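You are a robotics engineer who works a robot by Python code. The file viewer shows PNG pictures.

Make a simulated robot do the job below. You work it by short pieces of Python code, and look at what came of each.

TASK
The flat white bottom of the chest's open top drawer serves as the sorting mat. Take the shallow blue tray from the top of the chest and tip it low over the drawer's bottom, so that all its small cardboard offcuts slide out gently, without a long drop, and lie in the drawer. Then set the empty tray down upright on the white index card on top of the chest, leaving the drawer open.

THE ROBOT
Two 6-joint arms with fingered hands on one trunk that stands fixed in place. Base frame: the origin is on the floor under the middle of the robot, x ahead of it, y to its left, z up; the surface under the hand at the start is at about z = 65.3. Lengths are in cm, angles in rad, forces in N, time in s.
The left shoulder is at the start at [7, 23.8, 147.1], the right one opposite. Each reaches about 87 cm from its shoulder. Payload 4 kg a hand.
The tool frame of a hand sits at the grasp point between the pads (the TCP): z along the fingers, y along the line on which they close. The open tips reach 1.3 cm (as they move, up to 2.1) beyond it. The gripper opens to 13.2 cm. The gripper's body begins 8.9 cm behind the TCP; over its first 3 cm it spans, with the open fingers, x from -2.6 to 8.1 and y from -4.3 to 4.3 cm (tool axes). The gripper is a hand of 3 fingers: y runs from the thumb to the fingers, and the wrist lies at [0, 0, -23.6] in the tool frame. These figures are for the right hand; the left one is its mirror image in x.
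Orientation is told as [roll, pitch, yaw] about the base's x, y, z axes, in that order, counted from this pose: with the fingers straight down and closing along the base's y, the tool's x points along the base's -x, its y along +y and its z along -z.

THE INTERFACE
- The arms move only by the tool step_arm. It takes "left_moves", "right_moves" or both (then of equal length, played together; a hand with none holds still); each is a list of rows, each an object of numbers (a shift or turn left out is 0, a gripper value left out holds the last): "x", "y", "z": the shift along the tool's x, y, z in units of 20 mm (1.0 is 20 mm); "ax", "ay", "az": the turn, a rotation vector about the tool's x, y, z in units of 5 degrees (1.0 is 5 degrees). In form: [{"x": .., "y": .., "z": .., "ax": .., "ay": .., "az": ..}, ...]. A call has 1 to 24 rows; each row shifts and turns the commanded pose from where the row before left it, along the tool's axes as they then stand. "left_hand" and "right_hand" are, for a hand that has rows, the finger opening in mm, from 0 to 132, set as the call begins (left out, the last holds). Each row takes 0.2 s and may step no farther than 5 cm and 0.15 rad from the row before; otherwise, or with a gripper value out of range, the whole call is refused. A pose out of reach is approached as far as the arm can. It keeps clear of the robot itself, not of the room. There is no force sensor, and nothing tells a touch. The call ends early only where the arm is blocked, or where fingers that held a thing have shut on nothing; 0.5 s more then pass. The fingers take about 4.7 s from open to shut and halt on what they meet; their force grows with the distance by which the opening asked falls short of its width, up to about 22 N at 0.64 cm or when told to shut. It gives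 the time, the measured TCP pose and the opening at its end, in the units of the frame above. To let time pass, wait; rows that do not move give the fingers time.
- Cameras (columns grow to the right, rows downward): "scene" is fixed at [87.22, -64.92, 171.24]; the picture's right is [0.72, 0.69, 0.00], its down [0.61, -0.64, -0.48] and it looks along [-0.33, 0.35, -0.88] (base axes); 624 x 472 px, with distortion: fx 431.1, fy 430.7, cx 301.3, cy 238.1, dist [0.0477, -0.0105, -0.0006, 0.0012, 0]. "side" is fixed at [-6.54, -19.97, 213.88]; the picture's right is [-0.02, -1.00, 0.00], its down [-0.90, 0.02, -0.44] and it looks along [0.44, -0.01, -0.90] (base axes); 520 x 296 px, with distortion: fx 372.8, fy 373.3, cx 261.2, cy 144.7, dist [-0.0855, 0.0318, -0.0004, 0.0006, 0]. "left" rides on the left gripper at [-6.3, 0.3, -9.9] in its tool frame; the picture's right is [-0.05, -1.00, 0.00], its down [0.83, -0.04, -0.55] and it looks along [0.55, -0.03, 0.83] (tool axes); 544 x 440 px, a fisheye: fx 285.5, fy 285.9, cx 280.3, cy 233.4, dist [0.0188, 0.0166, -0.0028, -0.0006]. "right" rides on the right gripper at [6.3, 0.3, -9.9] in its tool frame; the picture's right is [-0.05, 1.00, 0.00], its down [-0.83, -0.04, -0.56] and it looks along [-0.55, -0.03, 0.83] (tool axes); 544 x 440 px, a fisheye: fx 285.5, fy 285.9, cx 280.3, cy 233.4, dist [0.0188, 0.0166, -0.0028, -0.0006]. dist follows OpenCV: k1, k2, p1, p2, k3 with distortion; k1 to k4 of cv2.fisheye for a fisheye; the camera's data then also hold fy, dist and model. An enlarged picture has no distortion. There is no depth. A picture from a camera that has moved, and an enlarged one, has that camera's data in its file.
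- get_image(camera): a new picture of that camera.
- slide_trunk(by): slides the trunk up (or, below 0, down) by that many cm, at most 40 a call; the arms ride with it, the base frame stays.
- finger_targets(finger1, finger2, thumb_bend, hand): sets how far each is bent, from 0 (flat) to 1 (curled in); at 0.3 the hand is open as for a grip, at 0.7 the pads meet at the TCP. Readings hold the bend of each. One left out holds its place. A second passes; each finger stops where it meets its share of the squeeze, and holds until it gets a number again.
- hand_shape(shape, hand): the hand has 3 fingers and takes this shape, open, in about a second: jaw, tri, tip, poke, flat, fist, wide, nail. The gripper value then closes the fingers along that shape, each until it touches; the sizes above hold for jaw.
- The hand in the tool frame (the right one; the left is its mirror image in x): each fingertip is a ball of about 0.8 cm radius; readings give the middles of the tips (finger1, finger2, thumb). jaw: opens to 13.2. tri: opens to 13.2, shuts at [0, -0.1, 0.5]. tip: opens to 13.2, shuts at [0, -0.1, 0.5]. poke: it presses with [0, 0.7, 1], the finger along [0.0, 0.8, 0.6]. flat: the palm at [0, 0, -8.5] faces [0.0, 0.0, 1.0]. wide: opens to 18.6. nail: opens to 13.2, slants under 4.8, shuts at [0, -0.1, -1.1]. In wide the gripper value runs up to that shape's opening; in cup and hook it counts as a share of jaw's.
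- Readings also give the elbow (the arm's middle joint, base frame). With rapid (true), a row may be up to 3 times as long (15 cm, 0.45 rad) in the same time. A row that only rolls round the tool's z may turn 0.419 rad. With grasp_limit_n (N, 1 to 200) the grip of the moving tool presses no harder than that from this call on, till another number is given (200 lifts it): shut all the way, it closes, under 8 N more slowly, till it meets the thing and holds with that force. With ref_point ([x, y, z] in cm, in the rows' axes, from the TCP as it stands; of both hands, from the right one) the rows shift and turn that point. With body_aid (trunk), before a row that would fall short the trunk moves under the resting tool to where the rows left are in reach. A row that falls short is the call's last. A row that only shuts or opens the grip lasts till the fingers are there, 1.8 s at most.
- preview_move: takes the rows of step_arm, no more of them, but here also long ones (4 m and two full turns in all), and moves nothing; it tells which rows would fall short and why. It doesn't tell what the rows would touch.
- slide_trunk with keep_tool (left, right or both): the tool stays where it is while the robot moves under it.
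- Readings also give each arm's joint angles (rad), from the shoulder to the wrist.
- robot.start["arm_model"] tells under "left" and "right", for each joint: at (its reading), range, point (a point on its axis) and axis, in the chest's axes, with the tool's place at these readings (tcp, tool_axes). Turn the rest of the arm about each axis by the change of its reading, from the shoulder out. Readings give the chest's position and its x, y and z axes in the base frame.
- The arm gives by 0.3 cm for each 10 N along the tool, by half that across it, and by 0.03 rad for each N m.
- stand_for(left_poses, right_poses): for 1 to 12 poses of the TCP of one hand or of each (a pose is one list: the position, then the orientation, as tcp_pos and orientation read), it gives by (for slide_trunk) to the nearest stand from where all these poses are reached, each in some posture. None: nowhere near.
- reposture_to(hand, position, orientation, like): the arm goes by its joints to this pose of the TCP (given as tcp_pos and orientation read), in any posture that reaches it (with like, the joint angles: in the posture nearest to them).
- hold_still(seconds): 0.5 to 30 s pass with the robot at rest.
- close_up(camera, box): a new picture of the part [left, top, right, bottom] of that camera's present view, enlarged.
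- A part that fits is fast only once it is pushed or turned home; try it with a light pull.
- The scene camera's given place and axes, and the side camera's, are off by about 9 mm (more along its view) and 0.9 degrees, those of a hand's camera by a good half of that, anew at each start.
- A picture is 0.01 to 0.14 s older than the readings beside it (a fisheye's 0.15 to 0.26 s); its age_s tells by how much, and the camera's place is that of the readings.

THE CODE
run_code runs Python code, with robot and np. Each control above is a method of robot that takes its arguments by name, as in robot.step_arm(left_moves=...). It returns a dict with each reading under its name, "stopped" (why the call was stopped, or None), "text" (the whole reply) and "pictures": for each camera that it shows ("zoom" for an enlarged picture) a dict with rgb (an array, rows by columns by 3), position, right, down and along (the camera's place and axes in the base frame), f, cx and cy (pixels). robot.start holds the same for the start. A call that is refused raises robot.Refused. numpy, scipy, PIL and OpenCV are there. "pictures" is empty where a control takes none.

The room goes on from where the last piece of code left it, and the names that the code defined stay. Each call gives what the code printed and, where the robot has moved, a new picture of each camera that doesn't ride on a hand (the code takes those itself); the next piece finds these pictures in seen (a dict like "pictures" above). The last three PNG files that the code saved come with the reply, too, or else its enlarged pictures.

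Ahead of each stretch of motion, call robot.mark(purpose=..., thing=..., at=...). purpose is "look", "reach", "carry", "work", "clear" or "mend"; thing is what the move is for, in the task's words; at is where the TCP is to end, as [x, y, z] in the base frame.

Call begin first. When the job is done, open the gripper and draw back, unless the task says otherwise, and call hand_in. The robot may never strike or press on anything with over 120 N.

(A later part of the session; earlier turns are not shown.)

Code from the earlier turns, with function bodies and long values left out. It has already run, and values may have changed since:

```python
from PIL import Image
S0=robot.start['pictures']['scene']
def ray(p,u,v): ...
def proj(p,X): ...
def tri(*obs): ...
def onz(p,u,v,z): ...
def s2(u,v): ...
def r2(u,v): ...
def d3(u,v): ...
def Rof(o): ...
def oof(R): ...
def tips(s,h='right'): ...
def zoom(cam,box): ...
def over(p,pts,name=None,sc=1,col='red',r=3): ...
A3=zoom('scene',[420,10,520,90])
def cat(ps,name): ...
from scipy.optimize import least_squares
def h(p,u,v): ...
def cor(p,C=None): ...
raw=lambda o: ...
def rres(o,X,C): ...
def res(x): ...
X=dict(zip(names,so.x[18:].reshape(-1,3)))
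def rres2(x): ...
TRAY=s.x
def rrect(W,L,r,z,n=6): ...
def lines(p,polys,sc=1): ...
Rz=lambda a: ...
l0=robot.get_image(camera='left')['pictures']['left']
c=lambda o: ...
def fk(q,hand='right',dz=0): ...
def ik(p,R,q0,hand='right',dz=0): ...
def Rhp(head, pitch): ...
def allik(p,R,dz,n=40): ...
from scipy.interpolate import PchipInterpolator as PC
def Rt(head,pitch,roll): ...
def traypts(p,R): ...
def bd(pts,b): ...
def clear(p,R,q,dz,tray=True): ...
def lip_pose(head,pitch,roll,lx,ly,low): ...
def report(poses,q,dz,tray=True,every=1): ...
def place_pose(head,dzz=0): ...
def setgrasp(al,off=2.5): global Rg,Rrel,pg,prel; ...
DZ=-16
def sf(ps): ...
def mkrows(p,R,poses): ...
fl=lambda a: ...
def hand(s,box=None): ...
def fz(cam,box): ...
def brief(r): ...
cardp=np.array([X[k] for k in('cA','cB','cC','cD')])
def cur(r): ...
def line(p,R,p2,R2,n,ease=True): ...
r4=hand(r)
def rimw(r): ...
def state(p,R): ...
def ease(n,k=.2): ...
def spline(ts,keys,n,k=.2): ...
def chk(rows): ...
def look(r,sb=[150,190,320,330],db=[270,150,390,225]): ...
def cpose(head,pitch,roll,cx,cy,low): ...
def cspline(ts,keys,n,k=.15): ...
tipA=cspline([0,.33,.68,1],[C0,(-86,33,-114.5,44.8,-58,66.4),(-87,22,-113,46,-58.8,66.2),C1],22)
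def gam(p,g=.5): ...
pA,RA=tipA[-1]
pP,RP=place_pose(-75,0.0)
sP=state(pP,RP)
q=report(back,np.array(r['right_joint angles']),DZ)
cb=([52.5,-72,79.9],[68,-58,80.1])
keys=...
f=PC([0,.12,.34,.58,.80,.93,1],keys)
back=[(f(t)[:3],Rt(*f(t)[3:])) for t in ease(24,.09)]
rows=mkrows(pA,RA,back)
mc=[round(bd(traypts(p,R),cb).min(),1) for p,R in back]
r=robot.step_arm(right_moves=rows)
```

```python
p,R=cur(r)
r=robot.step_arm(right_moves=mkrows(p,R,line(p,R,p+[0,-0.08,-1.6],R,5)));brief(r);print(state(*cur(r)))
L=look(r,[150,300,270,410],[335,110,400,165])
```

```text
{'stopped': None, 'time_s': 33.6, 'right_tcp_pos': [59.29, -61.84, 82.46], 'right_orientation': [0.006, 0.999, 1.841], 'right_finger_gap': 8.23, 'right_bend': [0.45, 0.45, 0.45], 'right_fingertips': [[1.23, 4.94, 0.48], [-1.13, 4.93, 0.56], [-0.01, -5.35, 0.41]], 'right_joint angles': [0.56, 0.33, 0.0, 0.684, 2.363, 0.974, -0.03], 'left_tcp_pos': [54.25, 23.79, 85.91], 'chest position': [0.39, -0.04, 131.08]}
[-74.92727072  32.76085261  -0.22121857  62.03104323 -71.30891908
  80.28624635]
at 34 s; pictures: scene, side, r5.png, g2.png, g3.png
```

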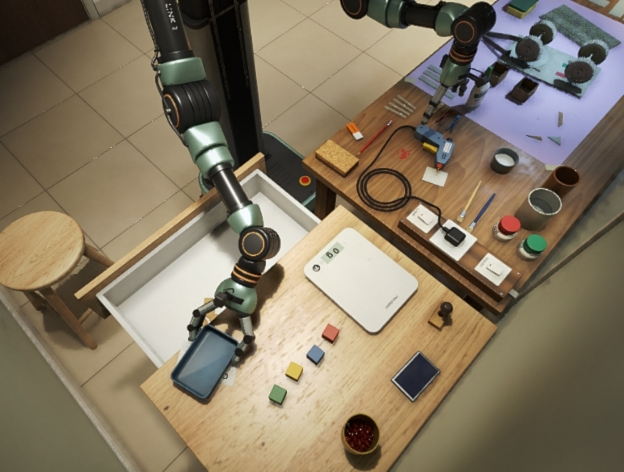

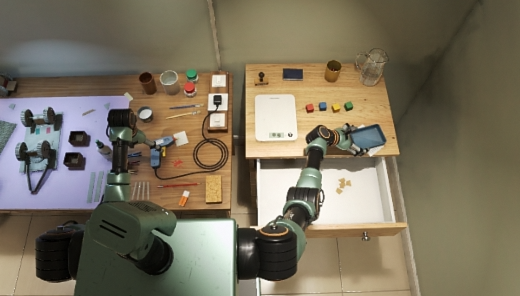

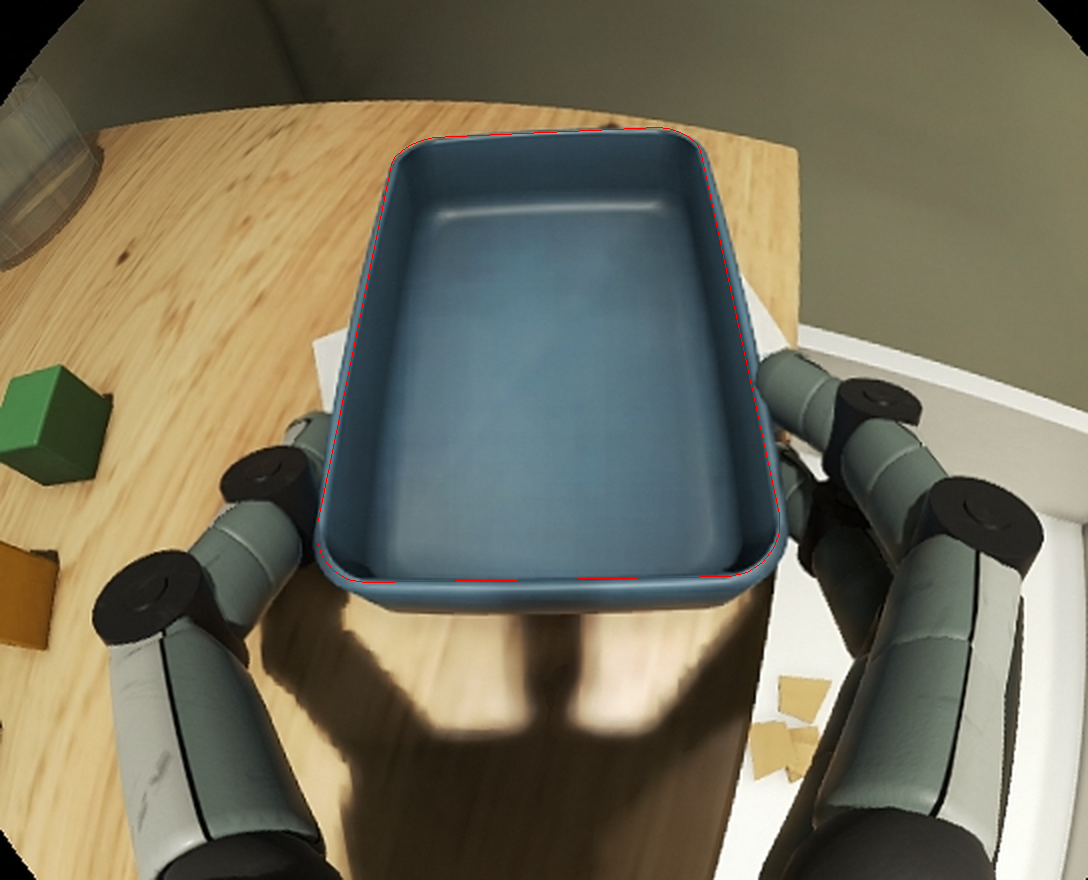

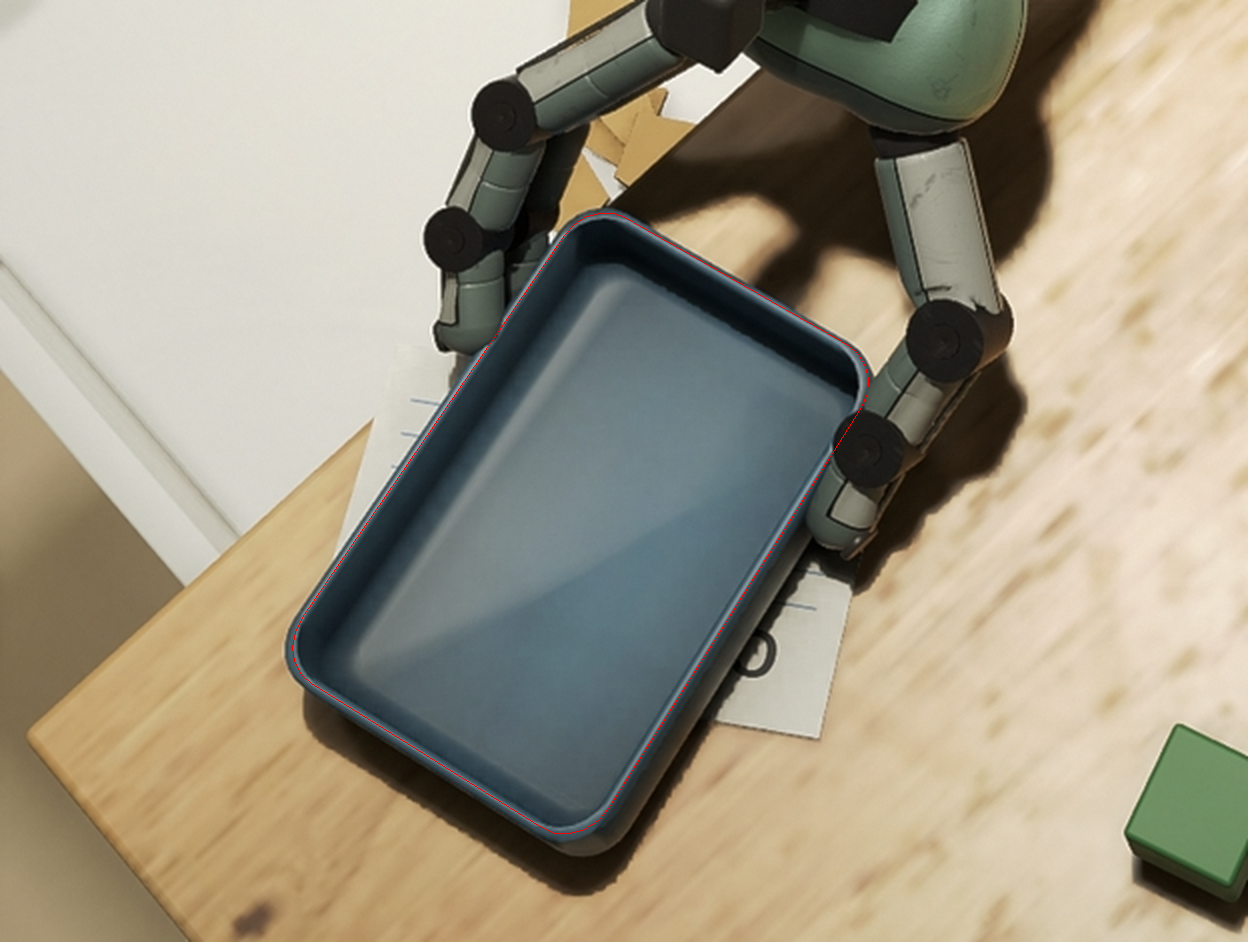

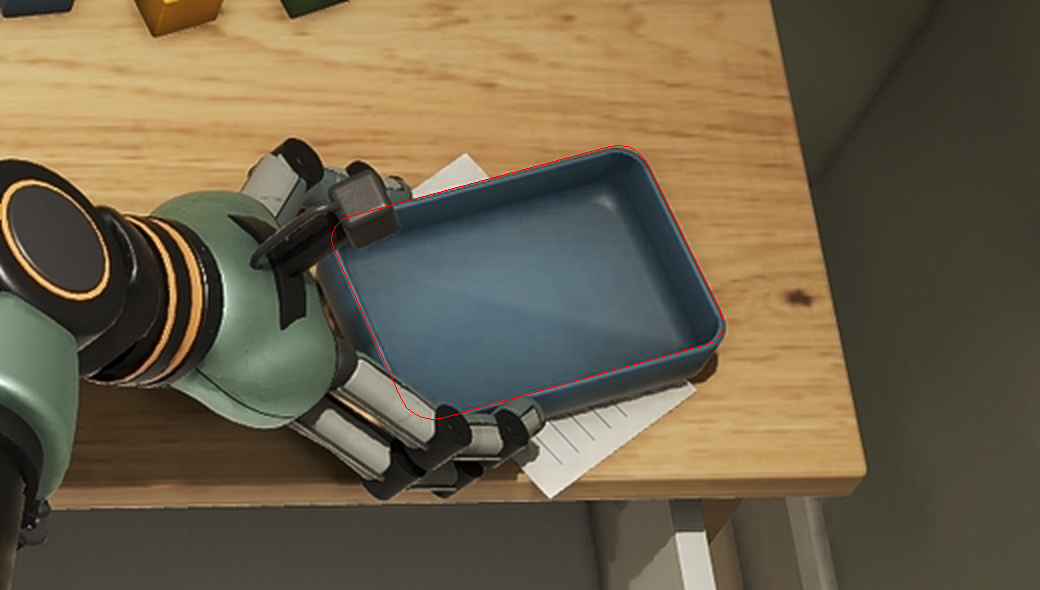

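```python
for nm,q_ in[('grasp',[0.634,0.012,0,0.654,2.108,1.234,0.126]),('above',[0.518,0.342,0,0.799,2.417,1.031,-0.093]),('now',r['right_joint angles'])]:
    a,B,_=fk(np.array(q_),dz=-16);tp=traypts(a,B)[:24,2];print(nm,a.round(2),tp.min().round(2),tp.max().round(2))
print('cam z grasp',r4['position'],'now',L[0]['position'])
print('card corner C',tri(c(h(L[0],313,342)),c(h(L[1],819,739)),c(h(L[2],467,153))),X['cC'])
print('card corner A',tri(c(h(L[1],399,345)),c(h(L[2],552,497))),X['cA'])
rim={'n':[h(L[0],722,215),h(L[0],772,450),h(L[1],330,578),h(L[1],440,414),h(L[2],600,371),h(L[2],690,347)],
     'f':[h(L[0],378,230),h(L[0],331,470),h(L[1],650,764),h(L[1],790,535),h(L[2],450,194),h(L[2],590,156)],
     'l':[h(L[0],420,587),h(L[0],700,581),h(L[1],660,237),h(L[1],820,332)],
     'r':[h(L[0],460,137),h(L[0],640,131),h(L[1],350,710),h(L[1],520,815),h(L[2],660,198),h(L[2],710,299)]}
s=least_squares(rres2,[60,-65,82.9,.26,8.73,12.74]);print(s.x,np.round(s.fun,2),'was',TRAY[2])
```

```text
grasp [ 61.99 -43.82  82.38] 80.2 80.26
above [ 58.76 -61.79  83.85] 81.69 81.74
now [ 58.97 -61.89  82.4 ] 80.22 80.32
cam z grasp [ 60.92 -39.14  92.69] now [ 57.62 -57.07  92.93]
card corner C (array([ 67.52, -64.55,  79.94]), [0.07, 0.02, 0.05]) [ 67.51633356 -64.53712558  79.94803638]
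card corner A (array([ 52.82, -65.64,  80.02]), [0.01, 0.01]) [ 52.74155687 -65.58239912  80.04120595]
[ 60.3199152  -65.02197821  82.94426346   0.26894474   8.72637608
  12.74728345] [-0.13 -0.04 -0.05 -0.06  0.17  0.12 -0.07 -0.08  0.23  0.18 -0.13 -0.13
  0.03  0.04  0.01 -0.08 -0.13 -0.   -0.03 -0.03  0.09  0.1 ] was 82.67598545597187
at 34 s; pictures: none, as the robot has not moved
```

```python
p,R=cur(r);pend=p+[-3.5,8,13]
robot.mark(purpose='clear',thing='empty tray',at=fl(pend))
r=robot.step_arm(right_moves=mkrows(p,R,[(p+[0,0,-.1],R)])+[{'z':0}]*4,right_hand=114);brief(r)
assert r['right_finger_gap']>10.3
p,R=cur(r)
f=PC([0,.3,1],np.array([p,p+[-0.3,1.1,4.5],pend]))
r=robot.step_arm(right_moves=mkrows(p,R,[(f(t),R) for t in ease(9,.3)]),right_hand=132);brief(r)
a=hand(r);Image.fromarray(a['rgb']).resize((1088,880),Image.LANCZOS).save('r5.png')
b=fz('scene',[130,280,290,415]);lines(b,[(cardp,'red')],2).save('g2.png')
c_=fz('side',[300,110,410,205]);lines(c_,[(cardp,'red')],2).save('g3.png')
```

```text
{'stopped': None, 'time_s': 36.0, 'right_tcp_pos': [59.02, -61.79, 82.03], 'right_orientation': [0.008, 0.994, 1.841], 'right_finger_gap': 11.42, 'right_bend': [0.36, 0.35, 0.35], 'right_fingertips': [[1.16, 6.54, 0.42], [-1.22, 6.5, 0.5], [0.0, -6.67, 0.44]], 'right_joint angles': [0.56, 0.33, 0.0, 0.677, 2.361, 0.97, -0.024], 'left_tcp_pos': [54.25, 23.75, 86.03], 'chest position': [0.4, -0.11, 131.07]}
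{'stopped': None, 'time_s': 38.3, 'right_tcp_pos': [55.77, -53.85, 95.42], 'right_orientation': [0.008, 0.994, 1.843], 'right_finger_gap': 13.11, 'right_bend': [0.3, 0.3, 0.3], 'right_fingertips': [[1.19, 7.34, 0.51], [-1.19, 7.41, 0.47], [-0.02, -7.51, 0.42]], 'right_joint angles': [0.309, 0.304, 0.0, 1.527, 2.499, 1.492, -0.377], 'left_tcp_pos': [54.29, 23.79, 86.03], 'chest position': [0.38, -0.09, 131.07]}
at 38 s; pictures: scene, side, r5.png, g2.png, g3.png
```

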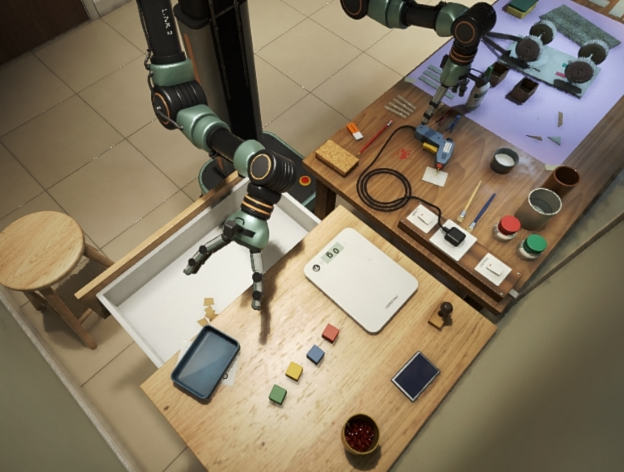

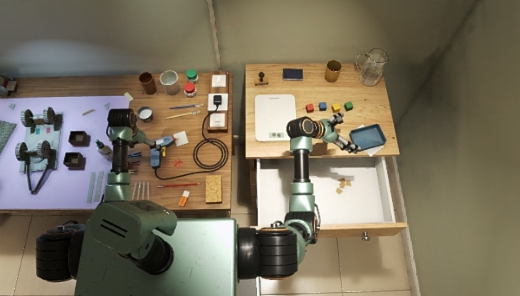

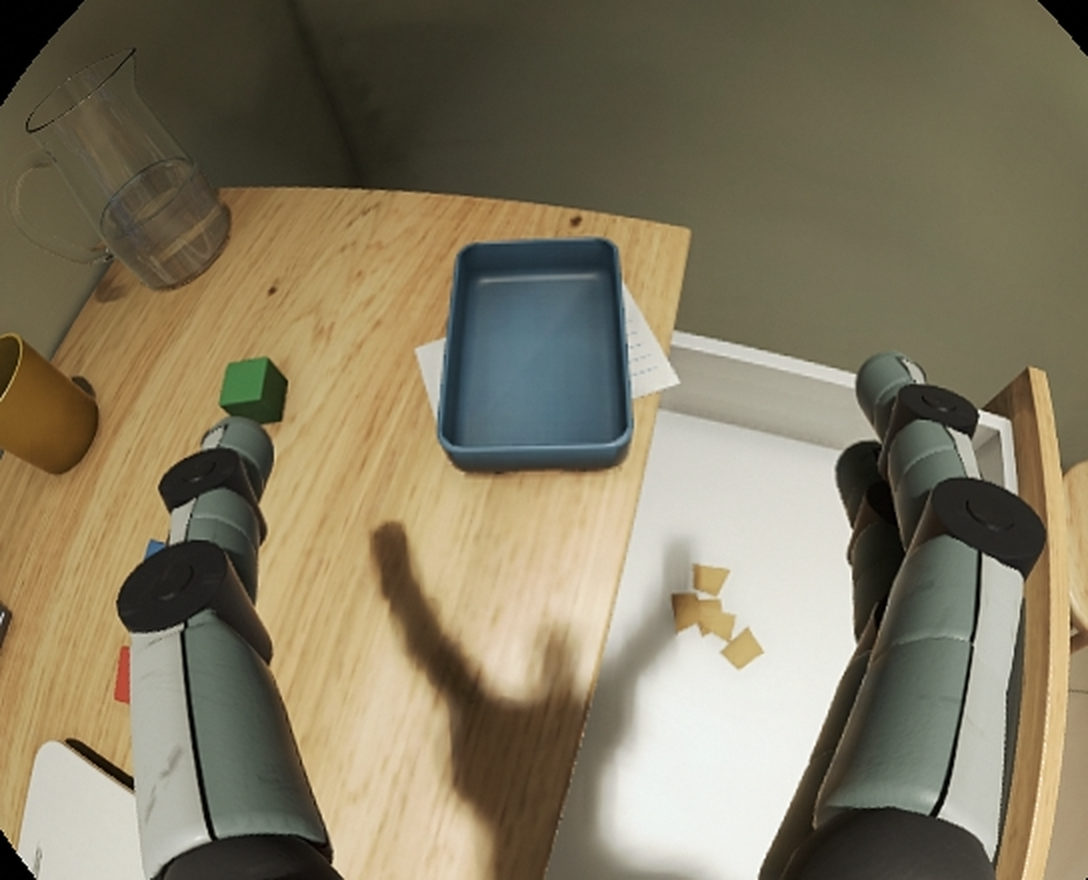

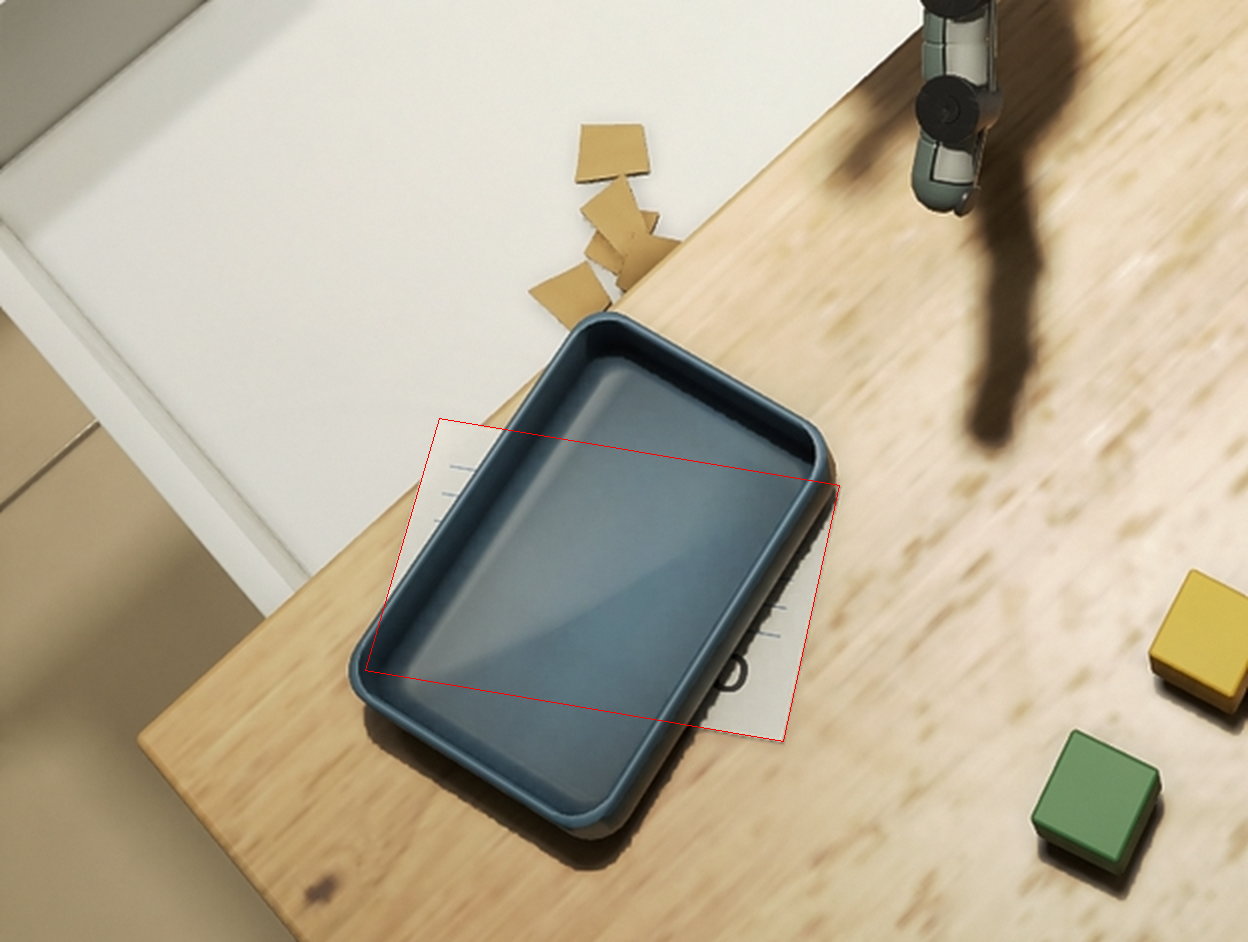

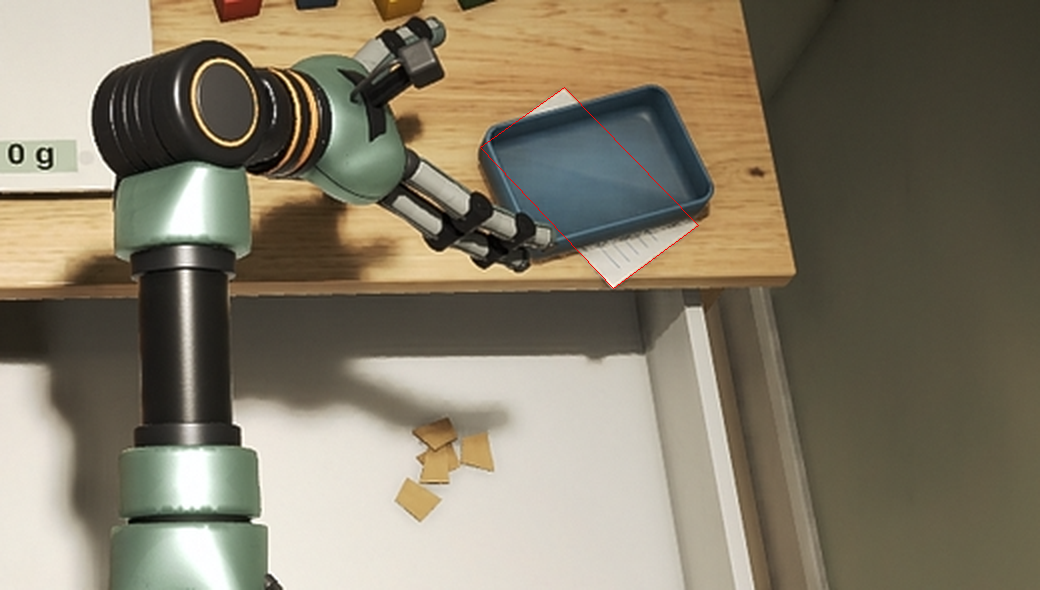

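```python
e=zoom('scene',[420,10,520,90]);cat([A3,e],'e1.png')
s1=robot.get_image(camera='scene')['pictures']['scene'];cat([S0,s1],'e2.png')
l1=robot.get_image(camera='left')['pictures']['left'];cat([l0,l1],'e3.png')
```

```text
e1.png [(471, 624, 3), (471, 624, 3)]
e2.png [(472, 624, 3), (472, 624, 3)]
e3.png [(440, 544, 3), (440, 544, 3)]
at 38 s; pictures: e1.png, e2.png, e3.png
```

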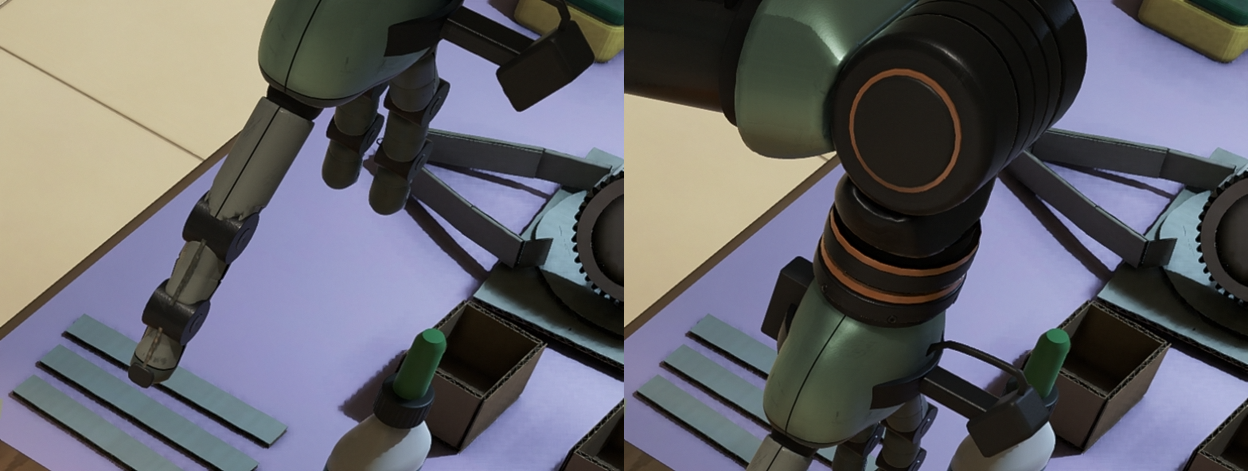

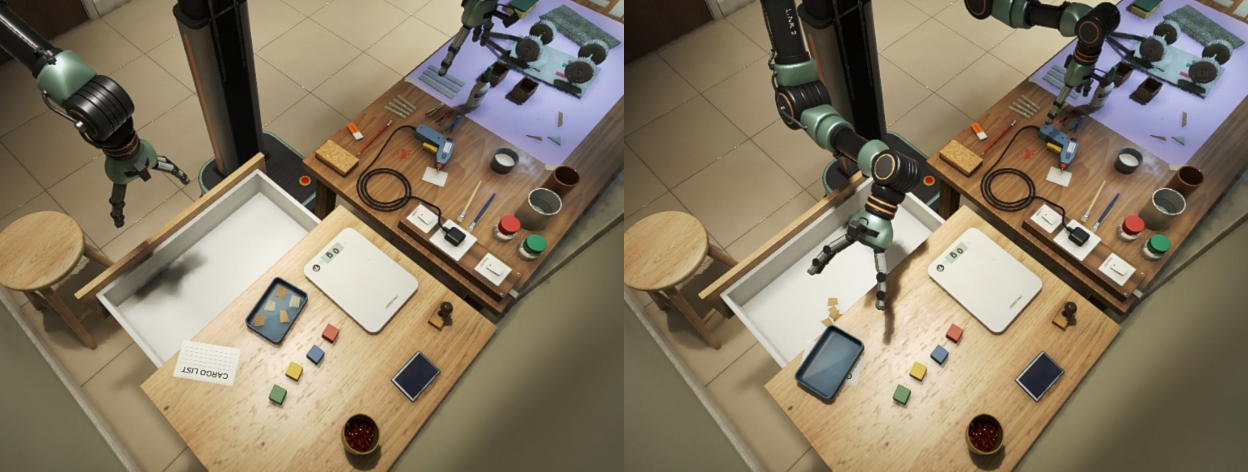

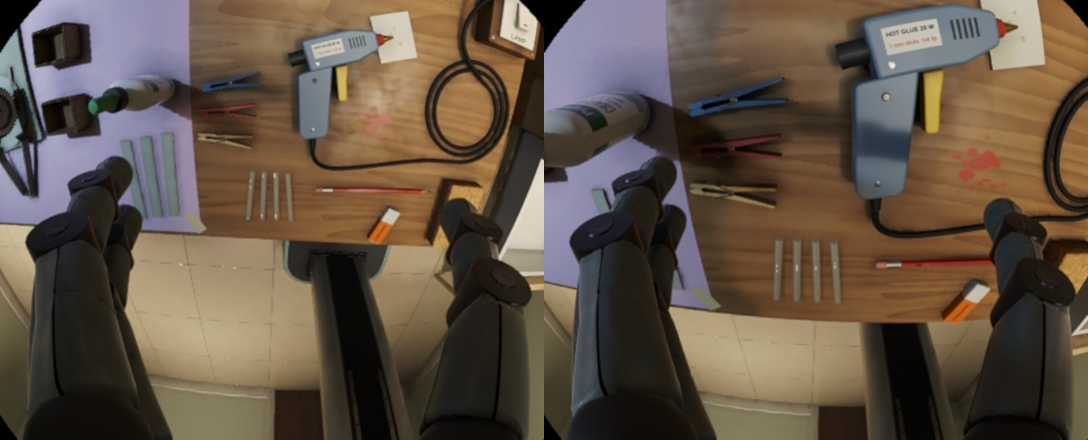

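Request:
hand_in()

```text
Handed in.
```

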